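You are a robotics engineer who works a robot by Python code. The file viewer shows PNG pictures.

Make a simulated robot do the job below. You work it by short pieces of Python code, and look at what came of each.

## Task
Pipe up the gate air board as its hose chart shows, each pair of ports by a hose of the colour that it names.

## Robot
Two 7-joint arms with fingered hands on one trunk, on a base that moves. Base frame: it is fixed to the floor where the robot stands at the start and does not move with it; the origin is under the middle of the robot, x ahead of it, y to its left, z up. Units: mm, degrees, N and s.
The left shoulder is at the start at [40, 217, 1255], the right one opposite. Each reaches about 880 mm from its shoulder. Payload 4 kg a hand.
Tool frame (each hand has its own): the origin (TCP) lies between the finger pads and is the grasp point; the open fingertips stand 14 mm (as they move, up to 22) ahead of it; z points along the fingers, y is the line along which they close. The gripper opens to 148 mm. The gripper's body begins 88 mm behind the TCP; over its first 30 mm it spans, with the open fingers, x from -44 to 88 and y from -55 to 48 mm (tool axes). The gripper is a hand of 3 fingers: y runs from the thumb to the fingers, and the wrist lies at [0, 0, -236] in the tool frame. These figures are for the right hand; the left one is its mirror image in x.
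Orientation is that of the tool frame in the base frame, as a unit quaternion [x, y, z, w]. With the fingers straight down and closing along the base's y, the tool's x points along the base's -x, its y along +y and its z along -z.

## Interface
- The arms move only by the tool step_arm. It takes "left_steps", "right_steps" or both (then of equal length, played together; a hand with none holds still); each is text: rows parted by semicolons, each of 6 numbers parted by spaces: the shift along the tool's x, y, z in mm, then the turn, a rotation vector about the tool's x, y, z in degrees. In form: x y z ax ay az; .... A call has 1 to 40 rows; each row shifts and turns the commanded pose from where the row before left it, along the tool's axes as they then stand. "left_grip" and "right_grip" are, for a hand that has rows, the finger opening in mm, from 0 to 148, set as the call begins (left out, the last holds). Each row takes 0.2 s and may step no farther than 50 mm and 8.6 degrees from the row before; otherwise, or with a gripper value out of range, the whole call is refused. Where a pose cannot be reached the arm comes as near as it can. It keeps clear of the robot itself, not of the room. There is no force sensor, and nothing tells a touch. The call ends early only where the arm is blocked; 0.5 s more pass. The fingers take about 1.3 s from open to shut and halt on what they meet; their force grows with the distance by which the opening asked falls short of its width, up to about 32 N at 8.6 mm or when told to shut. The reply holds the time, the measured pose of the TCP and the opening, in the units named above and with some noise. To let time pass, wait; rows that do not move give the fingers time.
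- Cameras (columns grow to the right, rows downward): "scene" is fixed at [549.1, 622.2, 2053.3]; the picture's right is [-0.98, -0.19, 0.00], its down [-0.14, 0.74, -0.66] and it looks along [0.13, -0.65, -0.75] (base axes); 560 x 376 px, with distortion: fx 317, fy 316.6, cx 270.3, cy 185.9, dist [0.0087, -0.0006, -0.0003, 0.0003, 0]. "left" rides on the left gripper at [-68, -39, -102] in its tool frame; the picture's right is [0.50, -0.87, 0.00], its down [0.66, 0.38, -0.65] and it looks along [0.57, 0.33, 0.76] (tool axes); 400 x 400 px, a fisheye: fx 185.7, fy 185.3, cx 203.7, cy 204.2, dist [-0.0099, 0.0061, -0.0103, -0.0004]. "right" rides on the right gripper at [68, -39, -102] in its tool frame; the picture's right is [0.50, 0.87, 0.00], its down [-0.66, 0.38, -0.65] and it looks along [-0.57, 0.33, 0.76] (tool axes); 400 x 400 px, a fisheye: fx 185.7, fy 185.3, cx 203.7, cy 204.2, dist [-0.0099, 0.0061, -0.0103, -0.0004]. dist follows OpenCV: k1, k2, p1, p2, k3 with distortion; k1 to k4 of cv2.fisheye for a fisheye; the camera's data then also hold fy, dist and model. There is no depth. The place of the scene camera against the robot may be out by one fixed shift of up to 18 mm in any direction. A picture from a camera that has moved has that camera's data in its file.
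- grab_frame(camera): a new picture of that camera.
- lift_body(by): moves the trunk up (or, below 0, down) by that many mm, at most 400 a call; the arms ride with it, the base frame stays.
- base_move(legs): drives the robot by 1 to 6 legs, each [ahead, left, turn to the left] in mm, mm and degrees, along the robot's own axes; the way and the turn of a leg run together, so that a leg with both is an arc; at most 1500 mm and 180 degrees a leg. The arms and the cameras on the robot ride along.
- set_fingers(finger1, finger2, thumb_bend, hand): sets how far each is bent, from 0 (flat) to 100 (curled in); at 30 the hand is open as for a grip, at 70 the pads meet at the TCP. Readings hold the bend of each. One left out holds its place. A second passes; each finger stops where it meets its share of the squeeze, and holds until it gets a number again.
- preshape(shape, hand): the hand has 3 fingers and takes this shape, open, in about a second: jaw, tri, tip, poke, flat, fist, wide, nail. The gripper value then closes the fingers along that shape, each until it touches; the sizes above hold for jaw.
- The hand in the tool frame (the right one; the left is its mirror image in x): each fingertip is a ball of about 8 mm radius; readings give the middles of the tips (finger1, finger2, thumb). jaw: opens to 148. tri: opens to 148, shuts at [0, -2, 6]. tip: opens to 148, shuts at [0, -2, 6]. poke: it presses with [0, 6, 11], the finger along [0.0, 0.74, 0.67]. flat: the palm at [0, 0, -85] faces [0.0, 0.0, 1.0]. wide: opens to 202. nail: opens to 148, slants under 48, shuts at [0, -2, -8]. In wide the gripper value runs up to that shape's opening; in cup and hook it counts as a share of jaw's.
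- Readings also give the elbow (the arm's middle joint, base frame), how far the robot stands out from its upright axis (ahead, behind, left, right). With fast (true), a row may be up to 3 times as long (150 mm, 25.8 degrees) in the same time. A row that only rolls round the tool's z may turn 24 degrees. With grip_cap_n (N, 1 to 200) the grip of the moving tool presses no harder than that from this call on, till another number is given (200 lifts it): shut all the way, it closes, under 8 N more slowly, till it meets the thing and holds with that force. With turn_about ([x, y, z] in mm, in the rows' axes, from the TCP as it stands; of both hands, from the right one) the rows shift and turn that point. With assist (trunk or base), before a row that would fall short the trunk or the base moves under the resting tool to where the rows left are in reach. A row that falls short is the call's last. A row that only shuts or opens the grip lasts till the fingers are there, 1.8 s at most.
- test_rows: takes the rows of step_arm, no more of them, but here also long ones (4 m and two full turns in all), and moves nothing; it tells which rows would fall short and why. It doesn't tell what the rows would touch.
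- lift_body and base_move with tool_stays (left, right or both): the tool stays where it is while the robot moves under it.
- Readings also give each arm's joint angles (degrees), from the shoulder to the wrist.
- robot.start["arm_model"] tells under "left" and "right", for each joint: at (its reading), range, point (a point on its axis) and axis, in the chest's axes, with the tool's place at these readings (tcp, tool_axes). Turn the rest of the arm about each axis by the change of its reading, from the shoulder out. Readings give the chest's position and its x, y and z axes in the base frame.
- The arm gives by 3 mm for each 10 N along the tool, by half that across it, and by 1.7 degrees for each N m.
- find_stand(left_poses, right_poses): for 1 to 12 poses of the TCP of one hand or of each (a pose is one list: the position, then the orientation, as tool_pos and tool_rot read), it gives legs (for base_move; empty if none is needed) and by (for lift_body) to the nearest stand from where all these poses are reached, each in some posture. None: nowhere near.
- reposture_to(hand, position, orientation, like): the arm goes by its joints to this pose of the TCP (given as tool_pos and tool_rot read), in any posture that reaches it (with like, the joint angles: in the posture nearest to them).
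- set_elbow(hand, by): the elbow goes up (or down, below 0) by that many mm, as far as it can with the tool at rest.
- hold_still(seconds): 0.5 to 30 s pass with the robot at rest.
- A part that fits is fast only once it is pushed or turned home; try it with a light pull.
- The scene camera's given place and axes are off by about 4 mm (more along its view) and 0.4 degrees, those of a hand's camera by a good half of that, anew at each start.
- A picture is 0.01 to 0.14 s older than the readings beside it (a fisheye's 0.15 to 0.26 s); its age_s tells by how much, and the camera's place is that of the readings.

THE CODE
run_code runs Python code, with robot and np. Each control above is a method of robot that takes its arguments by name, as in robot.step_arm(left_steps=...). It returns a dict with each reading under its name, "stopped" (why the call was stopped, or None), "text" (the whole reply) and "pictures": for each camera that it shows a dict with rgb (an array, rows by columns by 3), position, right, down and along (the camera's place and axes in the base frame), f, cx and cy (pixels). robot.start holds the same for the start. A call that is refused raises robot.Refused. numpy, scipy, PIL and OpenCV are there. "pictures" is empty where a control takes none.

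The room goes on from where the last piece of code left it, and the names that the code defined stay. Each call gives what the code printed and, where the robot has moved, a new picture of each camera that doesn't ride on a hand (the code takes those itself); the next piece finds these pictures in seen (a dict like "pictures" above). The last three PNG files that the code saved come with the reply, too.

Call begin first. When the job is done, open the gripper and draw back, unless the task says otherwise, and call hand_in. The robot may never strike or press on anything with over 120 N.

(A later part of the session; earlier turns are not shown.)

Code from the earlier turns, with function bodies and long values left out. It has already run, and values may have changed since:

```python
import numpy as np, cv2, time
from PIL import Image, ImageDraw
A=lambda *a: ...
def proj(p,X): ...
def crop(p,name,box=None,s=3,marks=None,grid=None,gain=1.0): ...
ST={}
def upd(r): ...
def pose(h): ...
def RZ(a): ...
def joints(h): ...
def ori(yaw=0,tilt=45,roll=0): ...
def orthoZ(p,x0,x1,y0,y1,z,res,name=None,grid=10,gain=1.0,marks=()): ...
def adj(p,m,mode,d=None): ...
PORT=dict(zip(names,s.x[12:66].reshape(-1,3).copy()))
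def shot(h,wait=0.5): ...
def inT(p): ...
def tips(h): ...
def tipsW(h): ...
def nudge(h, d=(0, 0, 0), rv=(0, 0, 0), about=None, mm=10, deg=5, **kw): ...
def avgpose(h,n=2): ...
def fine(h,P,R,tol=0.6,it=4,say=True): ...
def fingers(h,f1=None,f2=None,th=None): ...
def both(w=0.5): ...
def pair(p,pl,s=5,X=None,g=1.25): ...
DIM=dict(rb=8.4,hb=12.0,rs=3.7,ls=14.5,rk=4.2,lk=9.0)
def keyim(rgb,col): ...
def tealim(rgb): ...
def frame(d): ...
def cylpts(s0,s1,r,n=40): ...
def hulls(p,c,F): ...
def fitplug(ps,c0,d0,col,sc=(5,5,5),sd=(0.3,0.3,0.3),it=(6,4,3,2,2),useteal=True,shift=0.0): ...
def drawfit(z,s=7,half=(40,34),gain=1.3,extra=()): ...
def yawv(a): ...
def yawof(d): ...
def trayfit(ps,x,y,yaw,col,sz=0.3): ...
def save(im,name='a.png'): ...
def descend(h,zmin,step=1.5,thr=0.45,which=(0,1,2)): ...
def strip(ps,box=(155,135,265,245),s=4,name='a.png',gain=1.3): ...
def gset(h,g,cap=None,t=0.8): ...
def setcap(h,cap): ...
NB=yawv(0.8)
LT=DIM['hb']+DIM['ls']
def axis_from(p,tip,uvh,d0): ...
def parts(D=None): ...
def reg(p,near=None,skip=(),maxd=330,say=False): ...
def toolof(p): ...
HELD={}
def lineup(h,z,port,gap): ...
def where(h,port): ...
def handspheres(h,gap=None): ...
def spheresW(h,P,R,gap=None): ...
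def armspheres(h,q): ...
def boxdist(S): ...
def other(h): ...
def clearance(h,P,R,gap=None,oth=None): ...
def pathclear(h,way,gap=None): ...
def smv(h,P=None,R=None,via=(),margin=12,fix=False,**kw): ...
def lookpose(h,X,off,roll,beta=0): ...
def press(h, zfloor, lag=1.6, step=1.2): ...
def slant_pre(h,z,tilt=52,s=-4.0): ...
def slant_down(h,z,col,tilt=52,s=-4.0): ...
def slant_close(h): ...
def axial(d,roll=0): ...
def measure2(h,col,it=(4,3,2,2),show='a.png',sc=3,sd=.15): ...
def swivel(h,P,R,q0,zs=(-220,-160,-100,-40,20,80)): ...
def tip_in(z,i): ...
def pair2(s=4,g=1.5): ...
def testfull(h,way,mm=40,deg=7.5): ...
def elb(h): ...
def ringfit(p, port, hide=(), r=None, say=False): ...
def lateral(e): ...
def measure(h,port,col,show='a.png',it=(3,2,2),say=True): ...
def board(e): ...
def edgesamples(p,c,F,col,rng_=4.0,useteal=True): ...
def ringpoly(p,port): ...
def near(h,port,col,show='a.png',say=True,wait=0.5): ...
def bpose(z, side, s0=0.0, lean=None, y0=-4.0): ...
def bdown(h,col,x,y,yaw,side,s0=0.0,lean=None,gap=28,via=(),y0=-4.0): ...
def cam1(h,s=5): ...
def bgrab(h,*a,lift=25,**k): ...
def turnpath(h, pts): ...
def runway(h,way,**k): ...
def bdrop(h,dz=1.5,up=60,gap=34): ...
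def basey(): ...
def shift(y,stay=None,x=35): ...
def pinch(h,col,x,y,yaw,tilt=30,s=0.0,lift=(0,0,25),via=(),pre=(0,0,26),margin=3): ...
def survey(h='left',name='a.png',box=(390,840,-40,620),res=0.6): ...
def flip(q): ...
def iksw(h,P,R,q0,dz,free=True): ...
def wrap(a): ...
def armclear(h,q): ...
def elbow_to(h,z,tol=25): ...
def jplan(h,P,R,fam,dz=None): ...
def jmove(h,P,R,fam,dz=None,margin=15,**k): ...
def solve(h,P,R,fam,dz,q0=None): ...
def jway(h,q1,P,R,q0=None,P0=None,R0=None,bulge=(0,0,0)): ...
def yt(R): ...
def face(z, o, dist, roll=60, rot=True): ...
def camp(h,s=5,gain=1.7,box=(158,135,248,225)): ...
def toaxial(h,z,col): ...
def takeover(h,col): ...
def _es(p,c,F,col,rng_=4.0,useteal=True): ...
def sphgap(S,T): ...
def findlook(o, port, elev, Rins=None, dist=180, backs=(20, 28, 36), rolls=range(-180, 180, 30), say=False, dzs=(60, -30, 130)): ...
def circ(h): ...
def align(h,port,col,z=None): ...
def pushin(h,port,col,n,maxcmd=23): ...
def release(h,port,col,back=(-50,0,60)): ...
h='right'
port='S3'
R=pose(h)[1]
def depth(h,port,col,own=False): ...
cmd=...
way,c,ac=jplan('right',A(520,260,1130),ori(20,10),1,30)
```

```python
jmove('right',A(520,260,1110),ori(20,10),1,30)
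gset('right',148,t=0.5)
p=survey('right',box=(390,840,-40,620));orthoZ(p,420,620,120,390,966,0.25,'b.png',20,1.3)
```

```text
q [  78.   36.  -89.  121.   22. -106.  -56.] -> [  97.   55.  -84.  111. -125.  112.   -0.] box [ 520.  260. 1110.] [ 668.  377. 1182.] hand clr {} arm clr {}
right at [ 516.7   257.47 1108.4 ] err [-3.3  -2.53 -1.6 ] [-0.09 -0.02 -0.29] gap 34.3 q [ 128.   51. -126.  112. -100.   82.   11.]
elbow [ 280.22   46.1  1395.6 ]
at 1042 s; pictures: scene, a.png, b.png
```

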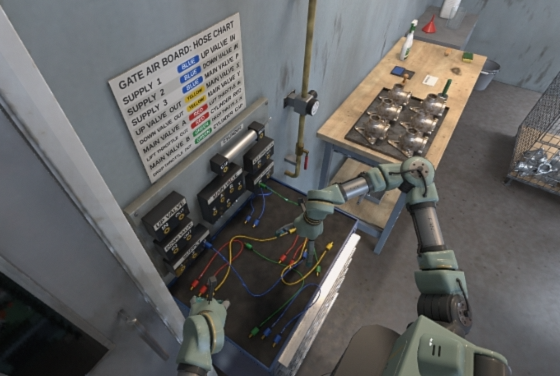

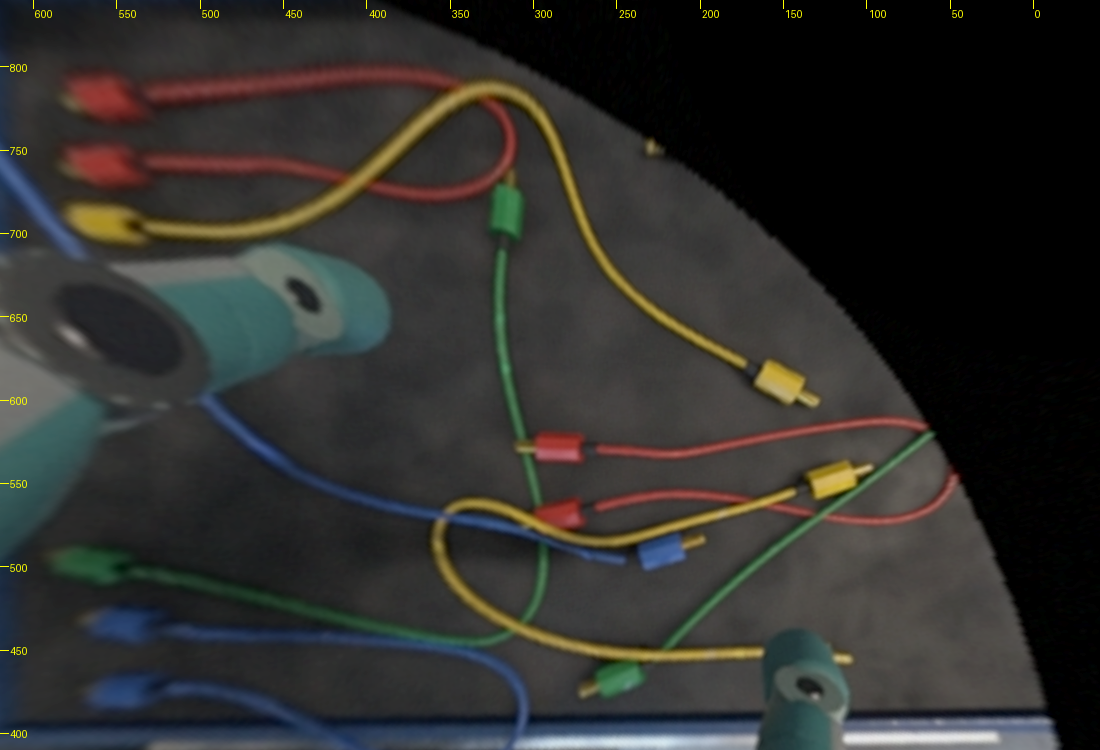

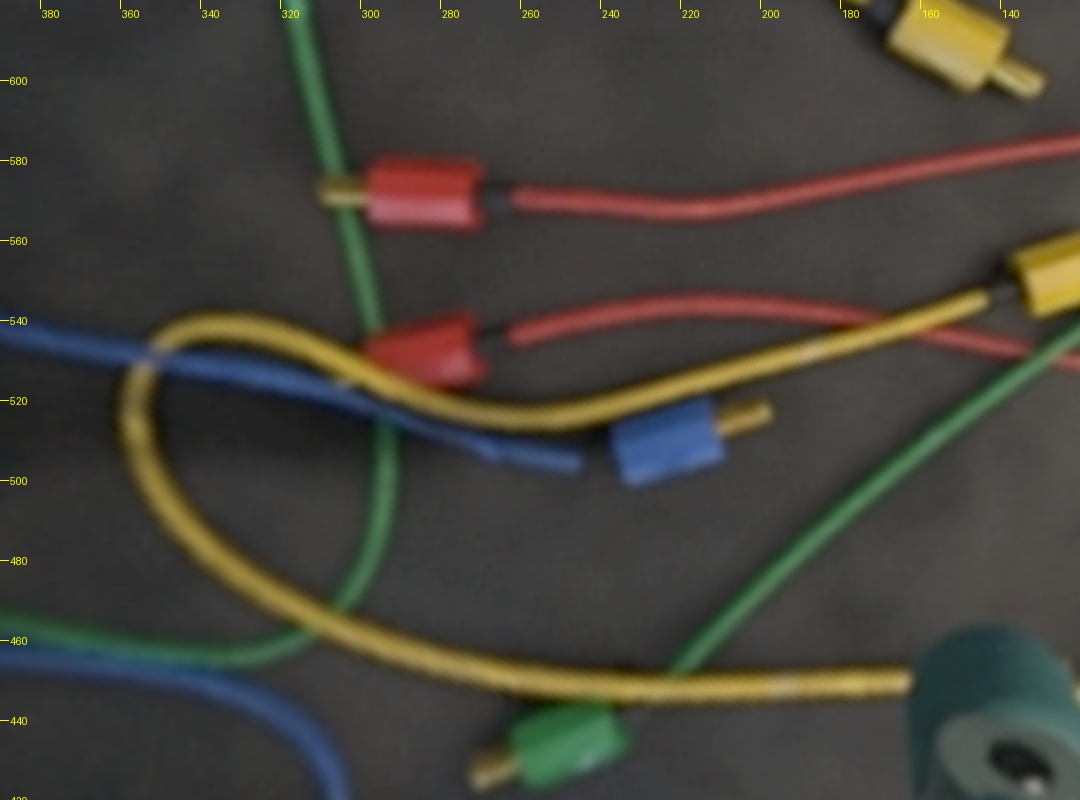

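```python
def tipto(h,X,mm=8,i=2):
    nudge(h,A(X)-tipsW(h)[i],mm=mm)
h='right'
upd(robot.preshape(shape='poke',hand=h));print(tips(h))
smv(h,A(511,250,1010),ori(80,0))
tipto(h,(511,250,988));tipto(h,(511,250,984),mm=4)
p=shot(h);t=tipsW(h)[2];print(t)
orthoZ(p,460,570,180,310,969,0.25,'a.png',10,1.4,marks=[t])
```

```text
[[ 14.9   8.9 -30.9]
 [-15.5   9.6 -31.3]
 [  0.4   5.2   5. ]]
right at [ 510.63  250.83 1010.6 ] err [-0.37  0.83  0.6 ] [-0.23 -0.03  0.2 ] gap 0.0 q [ 114.   47. -126.  107. -102.   80.  -51.]
[510.12 250.32 983.2 ]
at 1048 s; pictures: scene, a.png
```

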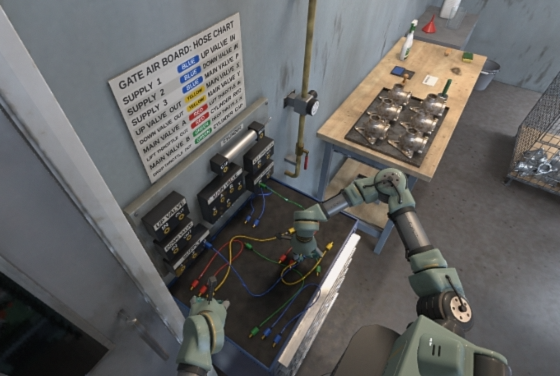

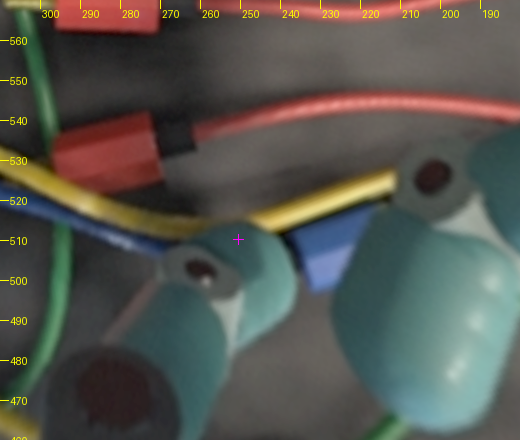

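```python
tipto(h,(511.5,248,972),mm=3);print(tipsW(h)[2]);I=[camp(h,gain=1.3)]
nudge(h,(-16,0,0),mm=4);I.append(camp(h,gain=1.3));print(tipsW(h)[2])
nudge(h,(-16,0,0),mm=4);I.append(camp(h,gain=1.3));print(tipsW(h)[2])
nudge(h,(3,0,50),mm=10);save(np.hstack(I))
upd(robot.preshape(shape='jaw',hand=h));p=shot(h);orthoZ(p,420,620,120,390,966,0.3,'b.png',20,1.3)
```

```text
[511.9  248.47 971.  ]
[497.27 246.53 970.8 ]
[481.81 246.25 971.6 ]
at 1057 s; pictures: scene, a.png, b.png
```

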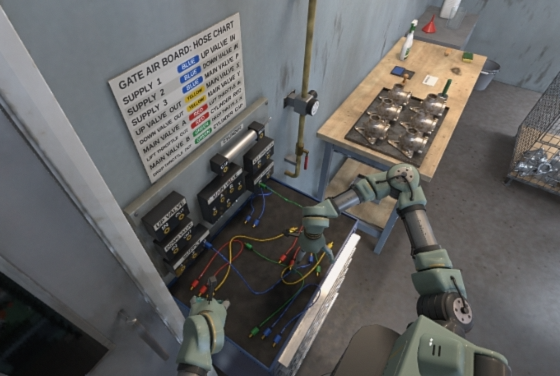

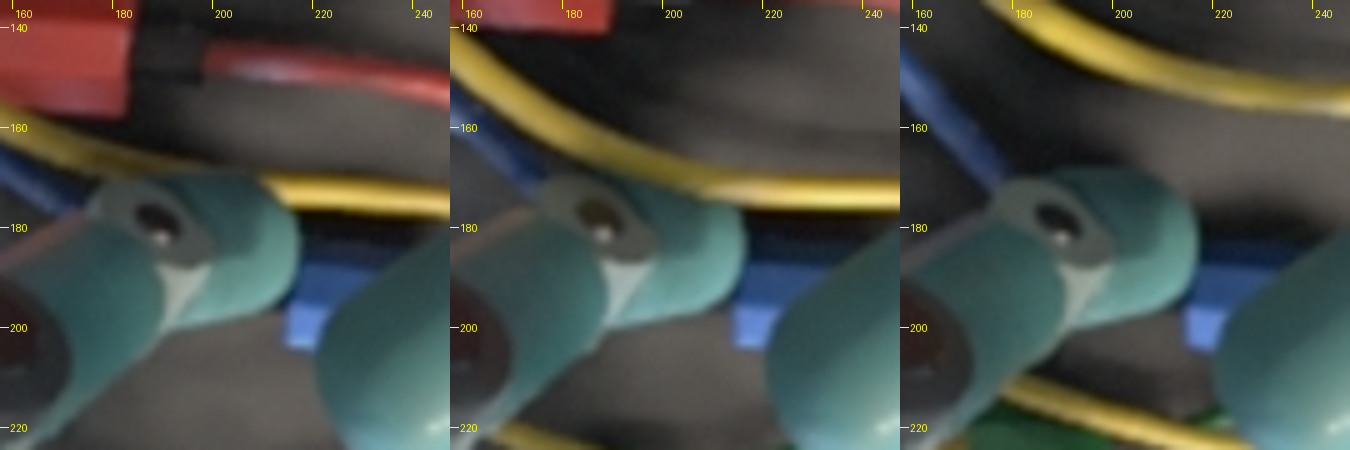

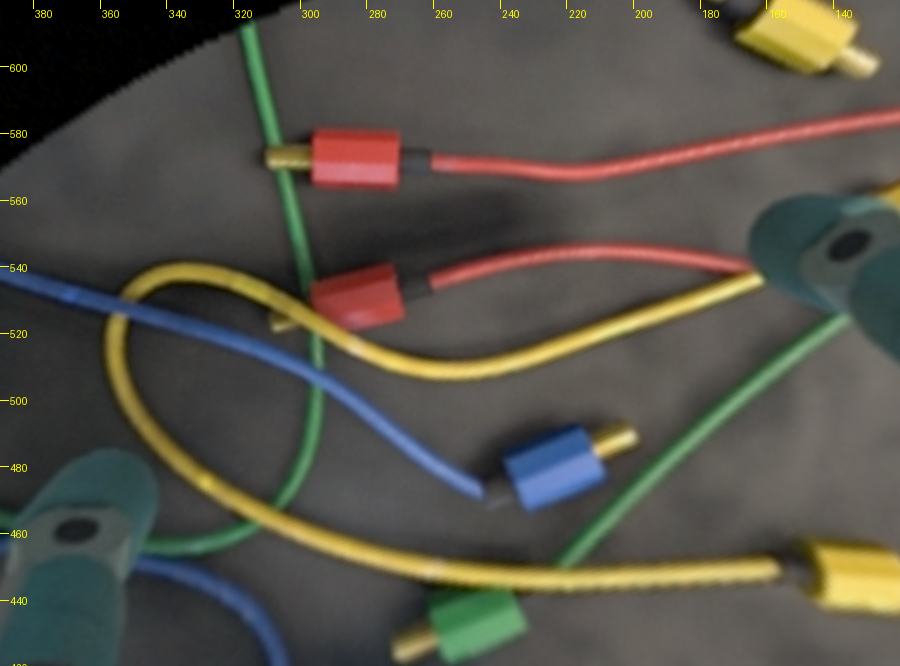

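```python
h='right'
z=bgrab(h,'blue',480,224,-70,1,s0=-2.5,lift=35)
print(joints(h),elb(h),HELD['c'],HELD['d'])
```

```text
right at [ 473.88  225.43 1006.8 ] err [-1.51  0.44  0.8 ] [ 0.36 -0.03  0.22] gap 49.8 q [ 112.   56. -122.  114. -110.   86.    9.]
plug [480.8  225.19 968.58] yaw -66.0 [(57, 31)] rms 0.36
down [1.82 0.89 1.4 ] [ 19.7  11.6   5.  -19.1  10.9   5.9  -0.1 -22.4   6.1]
held [  7.4   8.4   1.8  -7.    9.6   4.2   0.2 -15.3   6.1] 16.0
[ 112.    54.6 -122.5  113.1 -108.6   85.9    4.7] [ 293.77   31.57 1328.3 ] [ 1.47 -1.65  6.32] [ 1. -0. -0.]
at 1079 s; pictures: scene, a.png
```

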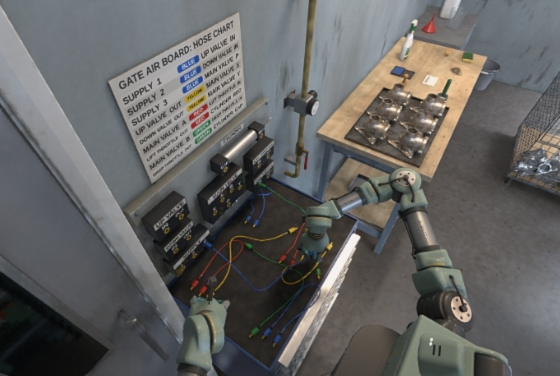

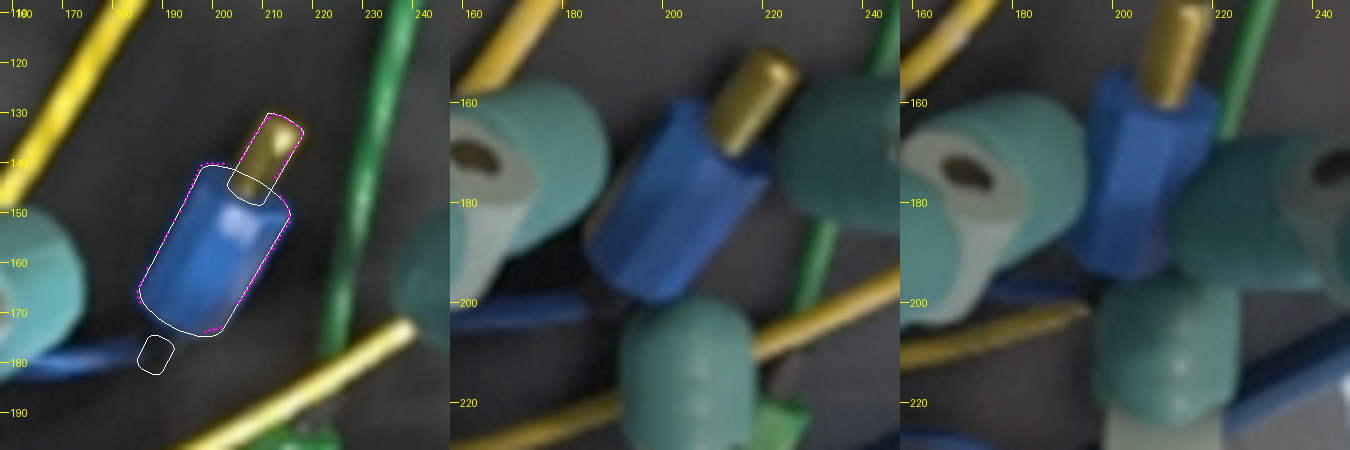

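```python
def ownfit(h,col,starts,sc=(4,4,1),sd=(.2,.2,.06),show=True):
    p=inT(shot(h));best=None
    for c0,a in starts:
        z=fitplug([p],c0,yawv(a),col,sc=sc,sd=sd,it=(5,4,3,2,2));s=sum(z['n'][0])/(0.3+z['rms'])
        if best is None or s>best[0]: best=(s,z)
    z=best[1];HELD['c']=z['c'];HELD['d']=z['d'];print('in hand',z['c'],z['d'],'yaw %.0f'%yawof(z['d']),z['n'],'rms %.2f'%z['rms'])
    if show: save(drawfit(z,6,half=(45,45),gain=1.4),'b.png')
    return z
z=ownfit('right','blue',[(A(x,y,6),a) for x,y in((8,-4),(4,-2)) for a in(-20,0)])
```

```text
in hand [ 7.11 -4.39  7.33] [ 0.95 -0.3  -0.09] yaw -17 [(23, 35)] rms 0.18
at 1079 s; pictures: scene, b.png
```

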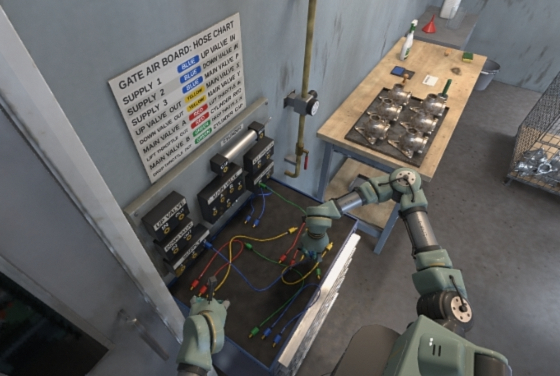

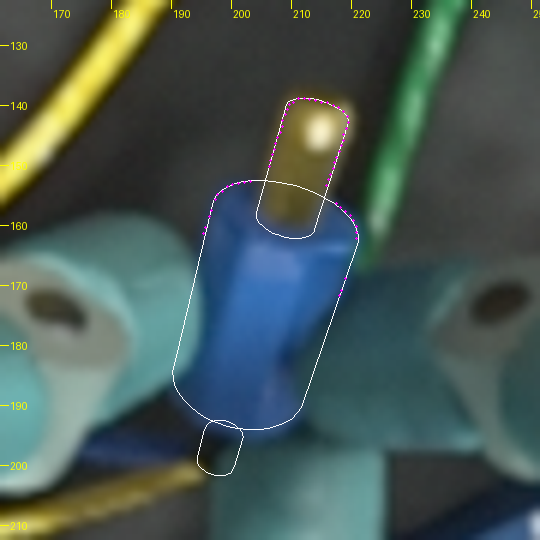

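```python
h='right'
way=turnpath(h,[(490,230,1060,20),(550,270,1100,80),(585,360,1120,134)])
runway(h,way,mm=20,deg=6)
z=ownfit('right','blue',[(HELD['c'],yawof(HELD['d']))],sc=(2,2,1),sd=(.1,.1,.1))
P,R=pose('right');c=P+R.apply(HELD['c']);d=R.apply(HELD['d']);print(c,d,elb(h))
Rl=axial(-d,-60);Pl=c+d*(LT+60)
print(solve('left',Pl,Rl,1,0))
jmove('left',Pl,Rl,1,0)
z=measure2('right','blue',it=(4,3,2,2),show=None);print(tip_in(z,1));save(drawfit(z,7,half=(50,45),gain=1.6))
```

```text
right at [ 582.53  360.19 1120.6 ] err [-2.47  0.19  0.6 ] [0.05 0.09 0.03] gap 15.5 q [ 118.   28. -119.   86.  -92.   93. -137.]
in hand [ 6.01 -4.2   8.45] [ 0.96 -0.27  0.  ] yaw -15 [(33, 37)] rms 0.78
[ 580.84  367.04 1112.2 ] [ 0.11  0.99 -0.  ] [ 375.56  165.01 1400.3 ]
(array([  93.06,   18.23, -127.55,   70.77,   23.34,   67.41,  -89.05]), np.float64(19.445467728262173), array([ 433.29,  838.99, 1255.49]))
q [ 109.   39.  -96.  106. -110.   72.  -69.] -> [  93.   18. -128.   71.   23.   67.  -89.] box [ 591.  452. 1112.] [ 601.  610. 1164.] hand clr {'door': 22, 'handle': 1} arm clr {'door': 40, 'handle': 9}
Traceback (most recent call last):
  File "code152", line 8, in <module>
    jmove('left',Pl,Rl,1,0)
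    ~~~~~^^^^^^^^^^^^^^^^^^
Exception: too close
at 1085 s; pictures: scene, b.png
```

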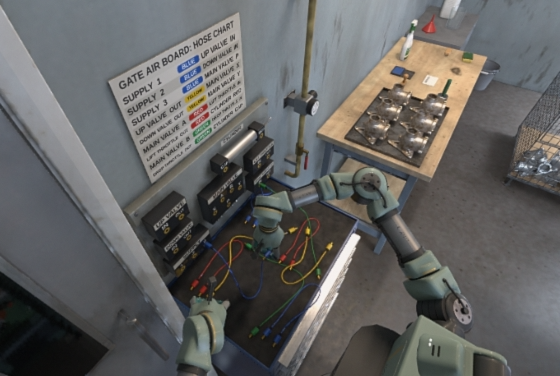

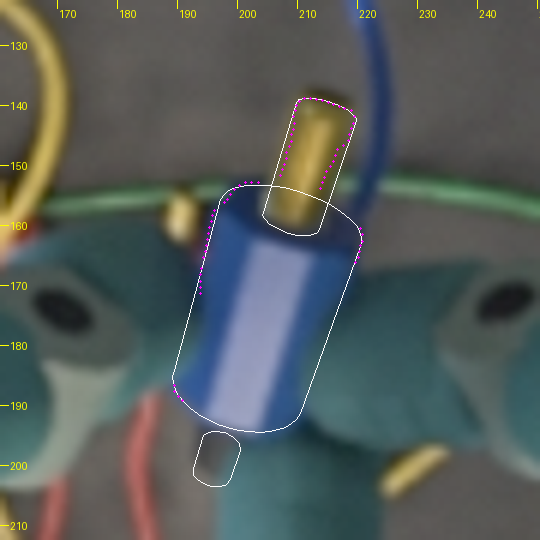

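```python
smv('left',A(540,540,1170),pose('left')[1])
jmove('left',A(560,480,1125),Rl,1,0)
smv('left',Pl,Rl)
z=measure2('right','blue',it=(4,3,2,2),show=None);print(tip_in(z,1));save(drawfit(z,7,half=(50,45),gain=1.6));crop(shot('left'),'b.png',None,s=2,gain=1.3)
```

```text
left at [ 536.7   540.69 1169.6 ] err [-3.3   0.69 -0.4 ] [ 0.11 -0.01  0.03] gap 20.3 q [ 111.   30.  -95.  117. -118.   75.  -49.]
q [ 111.   30.  -95.  117. -118.   75.  -49.] -> [  93.   27. -121.   82.   18.   60.  -85.] box [ 538.  480. 1125.] [ 560.  536. 1166.] hand clr {'handle': 32, 'other': 29} arm clr {'handle': 40}
left at [ 559.44  477.53 1126.5 ] err [-0.56 -2.47  1.5 ] [-0.34 -0.03 -0.15] gap 20.3 q [ 61.  28. -63.  83. -49.  58. -36.]
elbow [ 373.59  894.41 1102.4 ]
left at [ 589.7   451.25 1113.1 ] err [-0.81 -0.63  1.21] [0.26 0.01 0.08] gap 20.3 q [ 62.  22. -64.  72. -50.  62. -40.]
c [ 581.41  365.78 1111.84] d [0.12 0.99 0.  ] [(30, 37), (5, 0)] rms 0.80 off [2.5  0.06] | held [ 5.9  -4.23  8.54] [ 0.96 -0.26 -0.  ]
[ 0.79 -2.05 61.07]
at 1094 s; pictures: scene, a.png, b.png
```

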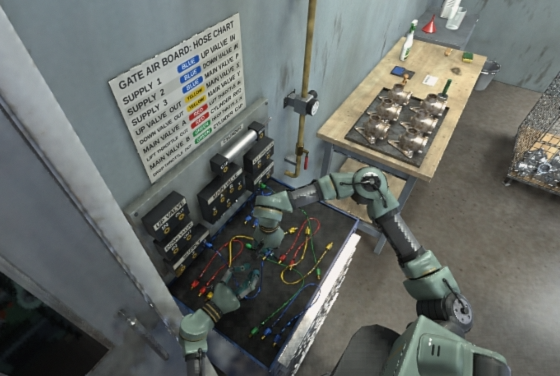

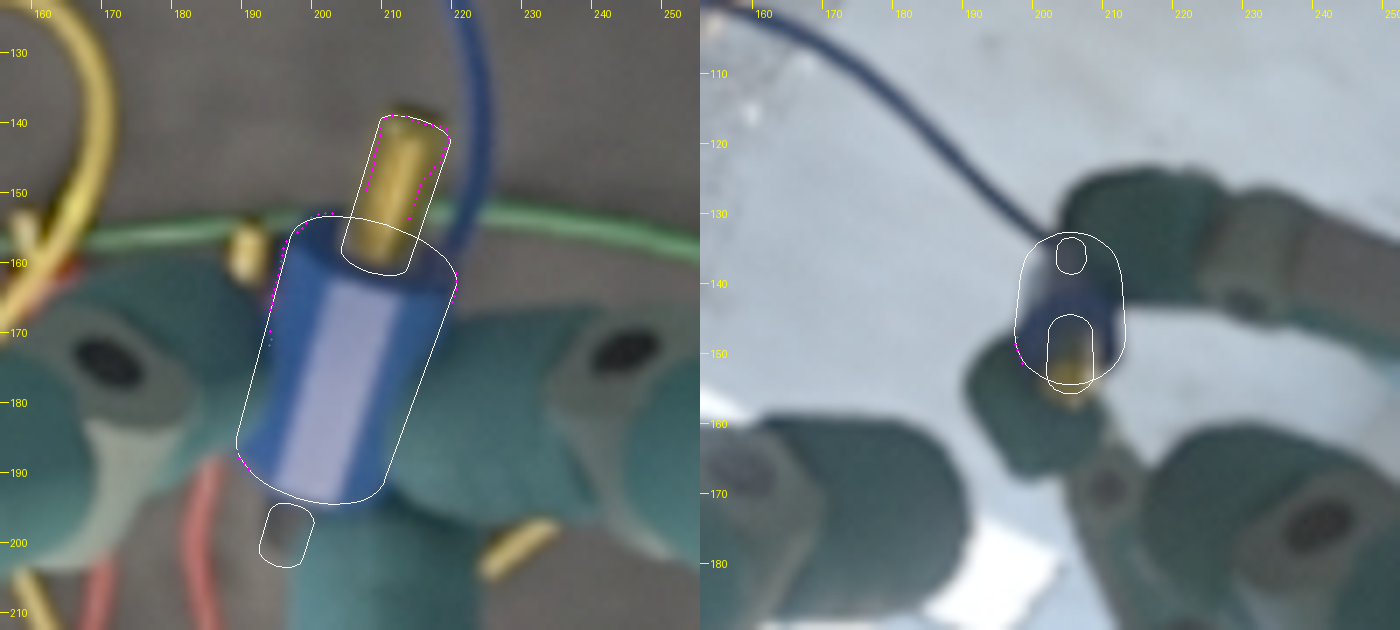

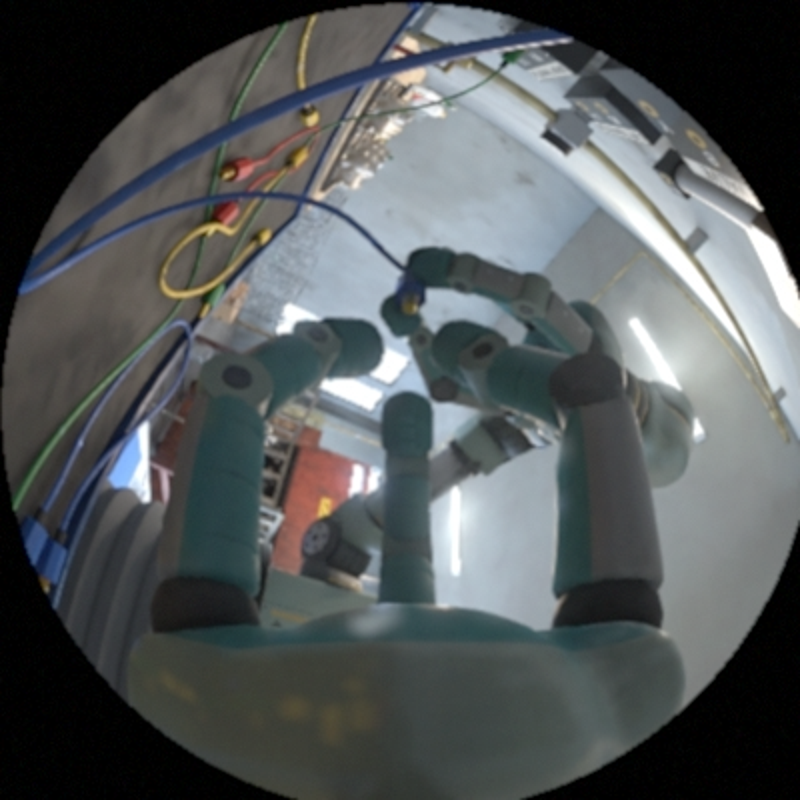

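```python
src='''
def boost(p,c,target=120):
    u=proj(p,c)[0].round().astype(int);v=p['rgb'][max(u[1]-5,0):u[1]+6,max(u[0]-5,0):u[0]+6].max(2)
    g=float(np.clip(target/max(np.median(v),1),1,3));q=dict(p);q['rgb']=np.clip(p['rgb']*g,0,255).astype(np.uint8);return q
def measure2(h,col,it=(4,3,2,2),show='a.png',sc=3,sd=.15,say=True):
    po=shot(other(h));ph=shot(h,0)
    P,R=toolof(ph);c=P+R.apply(HELD['c']);z=fitplug([boost(ph,c),boost(po,c)],c,R.apply(HELD['d']),col,it=it,sc=(sc,)*3,sd=(sd,)*3,shift=1.0)
    HELD['c']=R.inv().apply(z['c']-P);HELD['d']=R.inv().apply(z['d']);HELD['tip']=HELD['c']+LT*HELD['d']
    if say: print('c',z['c'],'d',z['d'],z['n'],'rms %.2f'%z['rms'],'off',z['off'][1],'| held',HELD['c'],HELD['d'],'| tip in other',tip_in(z,1))
    if show: save(drawfit(z,7,half=(50,45),gain=1.2),show)
    return z
'''
open('lib12.py','a').write(src);exec(src)
z=measure2('right','blue',show=None)
face(z,'left',22,roll=-60)
z=measure2('right','blue');print(clearance('left',*pose('left')))
```

```text
c [ 581.23  365.43 1111.36] d [ 0.12  0.99 -0.07] [(30, 38), (28, 0)] rms 0.75 off [2.77 2.63] | held [ 5.41 -3.93  9.19] [ 0.96 -0.26  0.07] | tip in other [ 0.23 -0.23 59.93]
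c [ 581.35  365.07 1111.47] d [ 0.11  0.99 -0.05] [(34, 39), (32, 10)] rms 0.75 off [3.39 2.34] | held [ 5.36 -3.77  9.01] [ 0.96 -0.27  0.05] | tip in other [-0.08 -0.42 22.5 ]
{'tray': np.float64(75.2005134274483), 'rimF': np.float64(178.5844490498141), 'rimR': np.float64(446.46873822707937), 'rimL': np.float64(74.82420034419154), 'wall': np.float64(130.45406776429286), 'blocksR': np.float64(295.8298664533031), 'main': np.float64(146.17096129911545), 'blocksL': np.float64(87.84298572348492), 'cyl': np.float64(261.7701958575338), 'door': np.float64(62.766457122233874), 'handle': np.float64(77.90751276668163), 'other': np.float64(13.790693920852313)}
at 1097 s; pictures: scene, a.png
```

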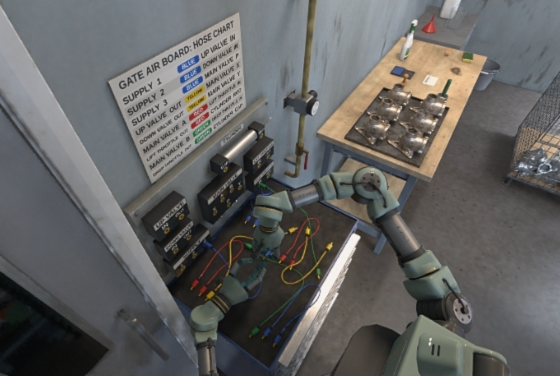

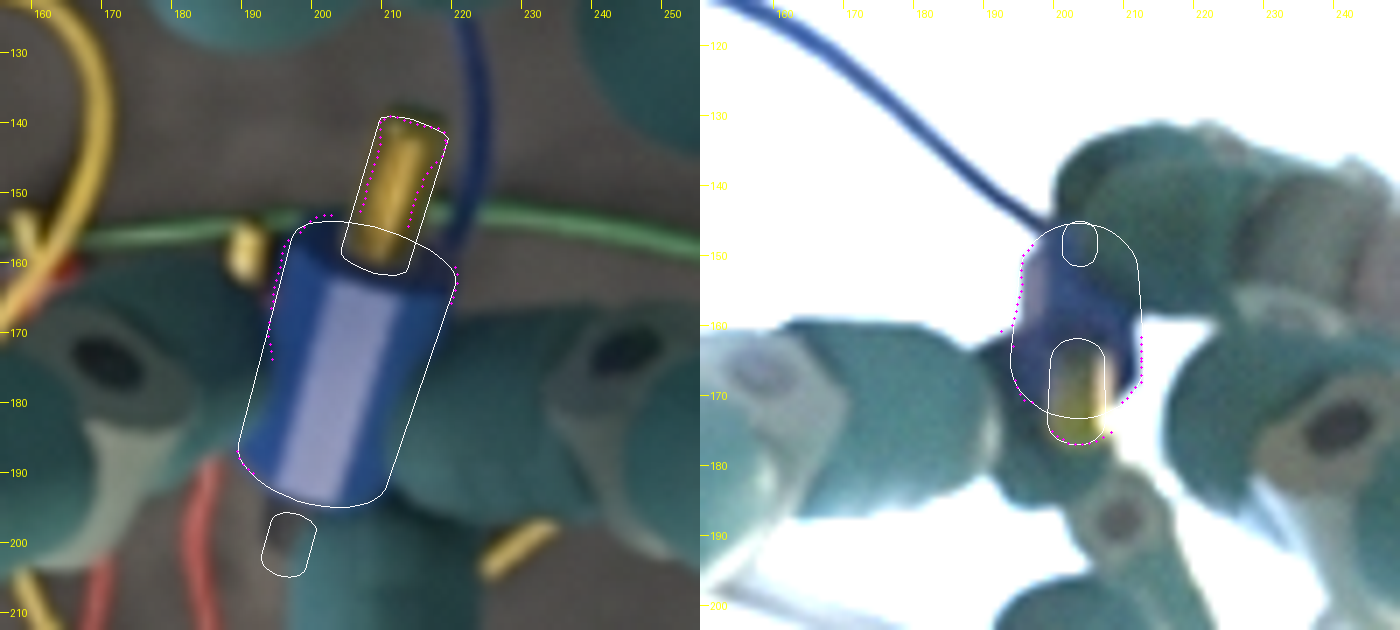

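```python
Pl,Rl=pose('left');S=spheresW('right',*pose('right'))
for roll in(0,-15,15):
  for g in(20,4):
    R1=Rl*RZ(roll);T=spheresW('left',Pl+Rl.apply([0,0,22]),R1,g)
    D=np.linalg.norm(S[:,None,:3]-T[None,:,:3],axis=2)-S[:,None,3]-T[None,:,3]
    print(roll,g,[(int(i),int(j),round(D[i,j],1)) for i,j in zip(*np.unravel_index(np.argsort(D.ravel())[:4],D.shape))])
gset('left',20,t=0.5)
face(z,'left',9,rot=False)
z=measure2('right','blue',it=(3,2,2),sc=1.5,sd=.05)
p=shot('right');Pl,Rl=pose('left')
I=crop(p,None,(150,90,270,210),s=7,grid=20,gain=1.5,marks=proj(p,np.vstack([tipsW('left'),Pl,Pl+Rl.apply([0,0,9])])));D=ImageDraw.Draw(I)
for X in np.vstack([tipsW('left'),tipsW('right')]):
    u=(proj(p,X)[0]-A(150,90)+.5)*7;r=9*185.5/np.linalg.norm(X-p['position'])*7;D.ellipse([u[0]-r,u[1]-r,u[0]+r,u[1]+r],outline='yellow')
I.save('b.png')
```

```text
0 20 [(1, 10, np.float64(-7.5)), (0, 10, np.float64(1.9)), (1, 11, np.float64(2.4)), (11, 5, np.float64(3.3))]
0 4 [(1, 10, np.float64(-3.1)), (0, 10, np.float64(0.4)), (1, 11, np.float64(1.2)), (10, 5, np.float64(5.8))]
-15 20 [(1, 10, np.float64(-5.6)), (0, 10, np.float64(1.3)), (1, 11, np.float64(4.0)), (11, 5, np.float64(4.4))]
-15 4 [(1, 10, np.float64(-2.1)), (0, 10, np.float64(0.0)), (1, 11, np.float64(2.6)), (10, 5, np.float64(6.7))]
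15 20 [(1, 10, np.float64(-6.9)), (1, 11, np.float64(2.9)), (0, 10, np.float64(3.3)), (2, 11, np.float64(3.4))]
15 4 [(1, 10, np.float64(-2.7)), (0, 10, np.float64(1.3)), (1, 11, np.float64(1.7)), (10, 5, np.float64(5.3))]
c [ 581.44  364.64 1111.15] d [ 0.1   0.99 -0.03] [(35, 37), (27, 14)] rms 0.87 off [5.12 3.41] | held [ 5.05 -3.6   9.33] [ 0.96 -0.28  0.03] | tip in other [0.77 0.94 9.55]
at 1100 s; pictures: scene, a.png, b.png
```

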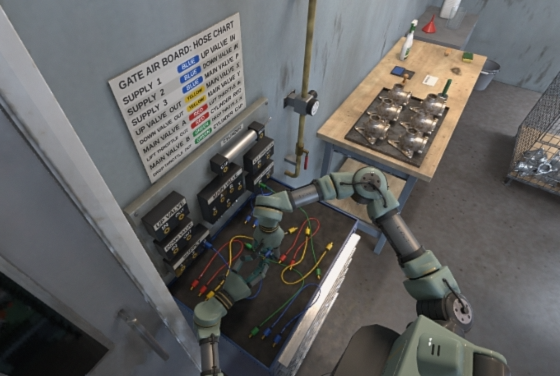

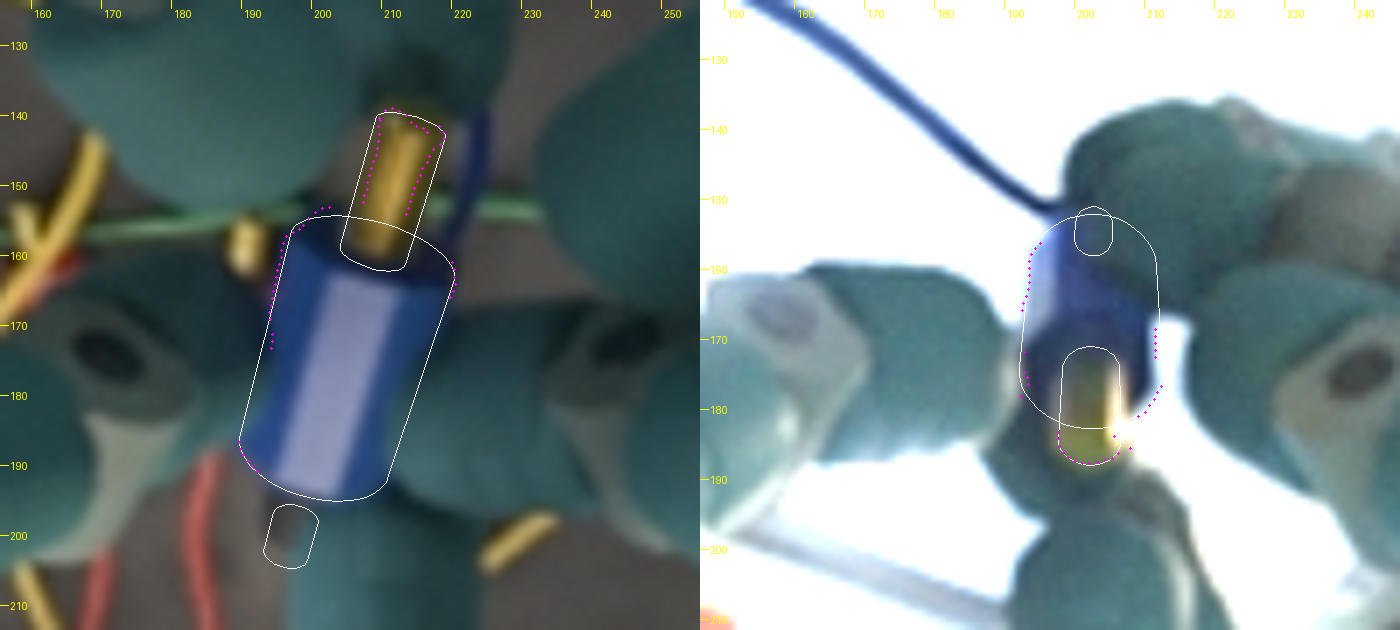

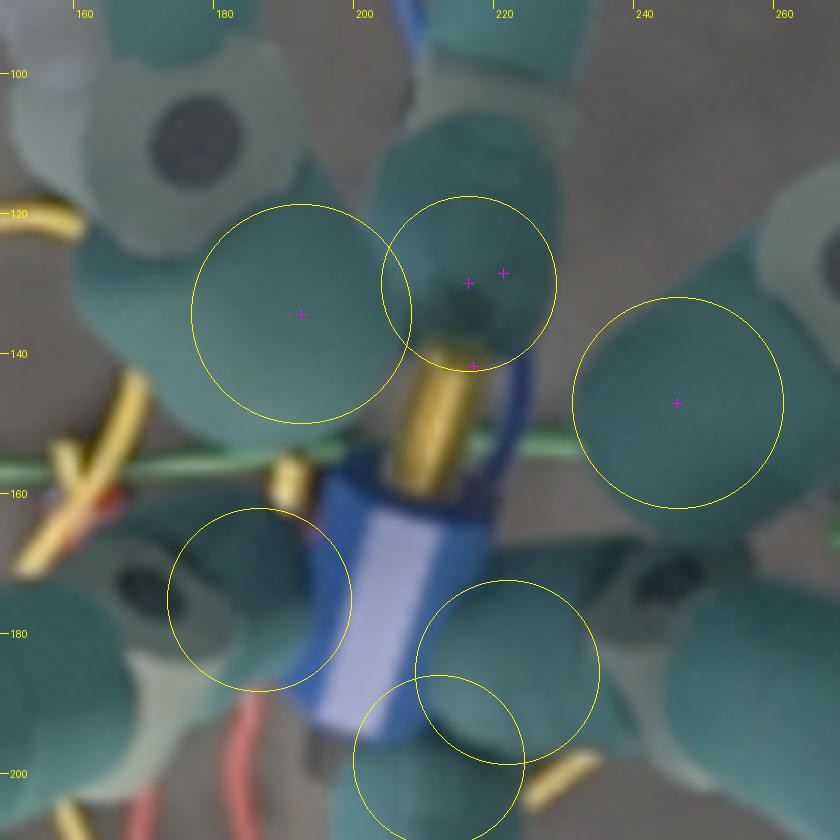

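```python
def rollscan(o,z,rolls,g=16):
    h=other(o);S=spheresW(h,*pose(h));P,R=pose(o);t=P+R.apply(tip_in(z,1));out=[]
    for roll in rolls:
        R1=axial(-z['d'],roll);out.append((roll,round(float(sphgap(S,spheresW(o,t-R1.apply([0,0,1.0]),R1,g))),1)))
    return out
print(rollscan('left',z,range(-180,180,15)))
print(joints('left'))
```

```text
[(-180, -6.7), (-165, -6.2), (-150, -3.7), (-135, -0.1), (-120, 4.0), (-105, 2.1), (-90, -1.9), (-75, -5.1), (-60, -6.7), (-45, -6.2), (-30, -3.7), (-15, -0.1), (0, 4.0), (15, 2.1), (30, -1.9), (45, -5.1), (60, -6.7), (75, -6.2), (90, -3.7), (105, -0.1), (120, 4.0), (135, 2.1), (150, -1.9), (165, -5.1)]
[ 60.5  14.6 -62.6  68.2 -48.8  60.5 -42.8]
at 1100 s; pictures: none, as the robot has not moved
```

```python
face(z,'left',30,rot=False)
P,R=pose('left');nudge('left',(0,0,0),(R*RZ(63)*R.inv()).as_rotvec(degrees=True),deg=8)
z=measure2('right','blue',show=None)
gset('left',17,t=0.5)
face(z,'left',10,roll=3)
z=measure2('right','blue',it=(3,2,2),sc=1.5,sd=.08);print(rollscan('left',z,range(-10,20,5)),joints('left'))
def otherview(h,name='b.png',box=(150,100,260,210)):
    o=other(h);p=shot(h);Pl,Rl=pose(o)
    I=crop(p,None,box,s=6,grid=20,gain=1.5,marks=proj(p,np.vstack([Pl,Pl+Rl.apply([0,0,10])])));D=ImageDraw.Draw(I)
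    for X in tipsW(o):
        u=(proj(p,X)[0]-A(box[:2])+.5)*6;r=9*185.5/np.linalg.norm(X-p['position'])*6;D.ellipse([u[0]-r,u[1]-r,u[0]+r,u[1]+r],outline='yellow')
    if name:I.save(name)
    return np.array(I)
otherview('right');
```

```text
c [ 581.01  365.76 1111.75] d [0.12 0.99 0.08] [(30, 35), (30, 3)] rms 0.98 off [1.8  1.31] | held [ 5.87 -4.35  8.73] [ 0.96 -0.26 -0.08] | tip in other [ 1.43  0.27 31.41]
c [ 581.19  364.4  1111.22] d [0.11 0.99 0.11] [(15, 0), (34, 10)] rms 1.10 off [-0.28  1.07] | held [ 4.69 -3.64  9.26] [ 0.96 -0.26 -0.11] | tip in other [-2.15 -0.68 10.98]
[(-10, -0.2), (-5, 1.3), (0, 2.8), (5, 3.5), (10, 2.6), (15, 1.8)] [ 61.4  15.3 -58.6  73.5 -65.9  61.1 -90.7]
at 1106 s; pictures: scene, a.png, b.png
```

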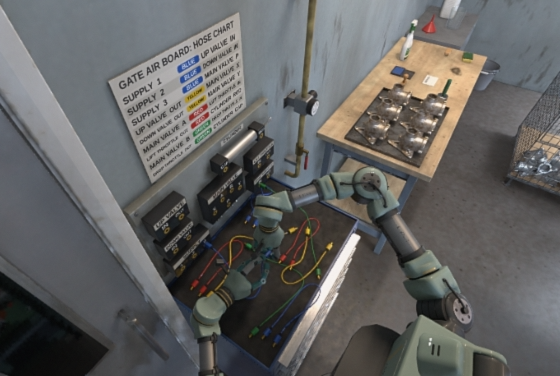

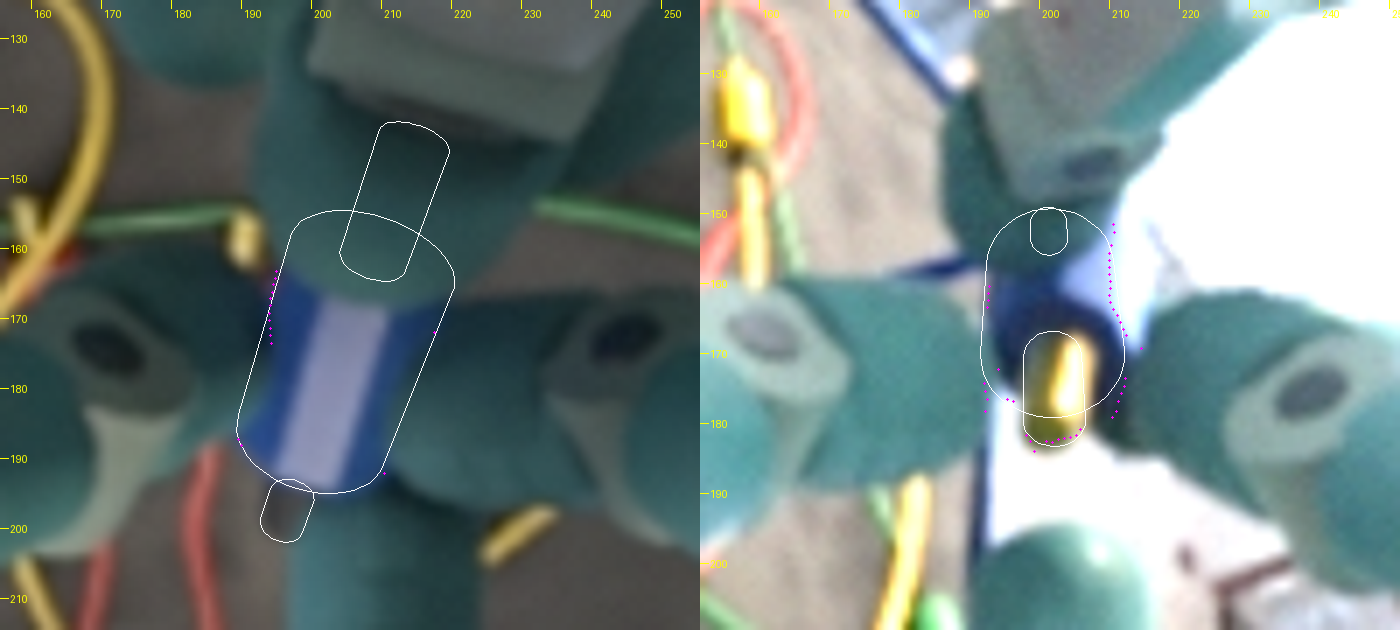

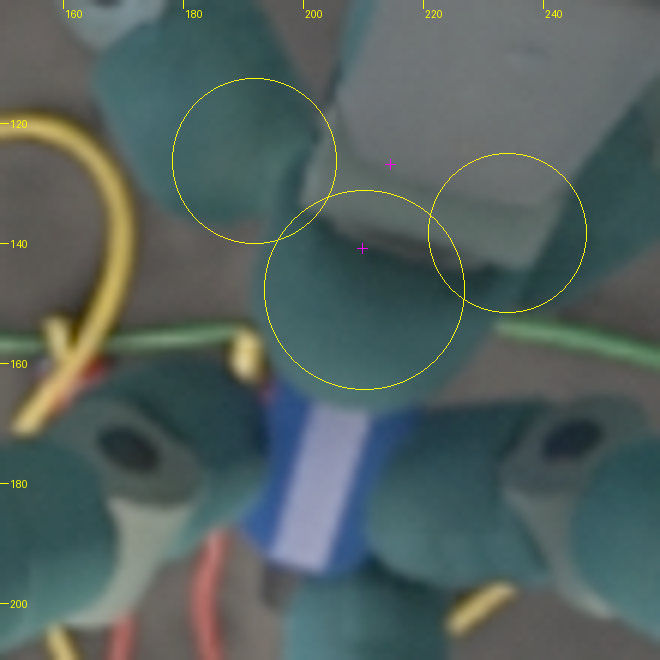

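```python
def tipview(o,s=6):
    p=shot(o);P,R=pose(o);return np.array(crop(p,None,(168,150,238,225),s=s,gain=1.7,marks=proj(p,[P,P+R.apply([0,0,14])])))
face(z,'left',0.8,rot=False)
I=[tipview('left')];print(tips('right').ravel(),tips('left').ravel())
gset('left',0,cap=6,t=1.0);print(tips('left').ravel(),ST['left_bend'])
gset('left',0,cap=16,t=0.6);print(tips('left').ravel(),ST['left_bend'],ST['left_finger_gap'])
I.append(tipview('left'));save(np.hstack(I))
```

```text
[  7.4   8.4   1.8  -7.    9.6   4.2   0.2 -15.3   6.1] [-15.6   8.6   7.1  13.3   6.8   6.3   0.4 -17.1   6. ]
[-9.3  4.4  5.9  7.2  4.4  4.3 -0.2 -9.1  5. ] [69.0, 70.0, 68.0]
[-9.3  4.4  5.9  7.2  4.4  4.3  0.3 -8.1  4.3] [69.0, 70.0, 68.0] 6.1
at 1111 s; pictures: scene, a.png
```

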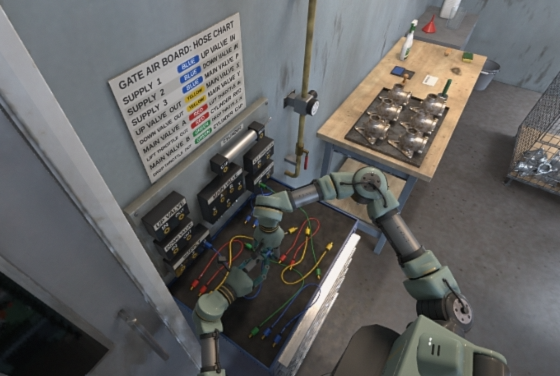

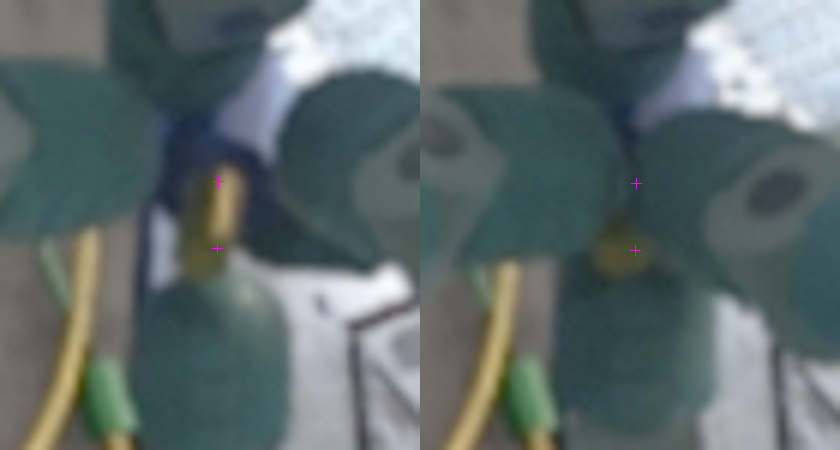

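```python
b=ST['right_bend'];print(b)
fingers('right',b[0]-4,60,60)
P,R=pose('right');d=R.apply(HELD['d'])
nudge('right',-d*4+A(0,0,6),mm=4);nudge('right',-d*12+A(0,0,34),mm=8)
gset('right',40,t=0.5)
Pl,Rl=pose('left');dl=-Rl.apply([0,0,1]);cl=Pl-dl*(LT+0.5)
P,R=pose('right');HELD['c']=R.inv().apply(cl-P);HELD['d']=R.inv().apply(dl);print(cl,dl,tips('left').ravel())
z=measure2('right','blue',sc=2,sd=.12)
crop(shot('right'),'b.png',None,s=2,gain=1.3)
```

```text
[70.0, 70.0, 66.0]
right bend [67.0, 60.0, 60.0] tips [[13.1, 8.1, 4.0], [-22.1, 14.2, 5.2], [0.2, -26.6, 5.4]]
[ 579.91  364.69 1112.61] [0.12 0.99 0.08] [-9.3  4.4  5.9  7.2  4.4  4.3  0.3 -8.1  4.3]
c [ 580.16  364.37 1112.07] d [0.06 1.   0.04] [(43, 0), (16, 18)] rms 0.60 off [-0.75 -1.23] | held [19.45 -7.93 47.63] [ 0.95 -0.31 -0.04] | tip in other [0.61 1.88 1.35]
at 1117 s; pictures: scene, a.png, b.png
```

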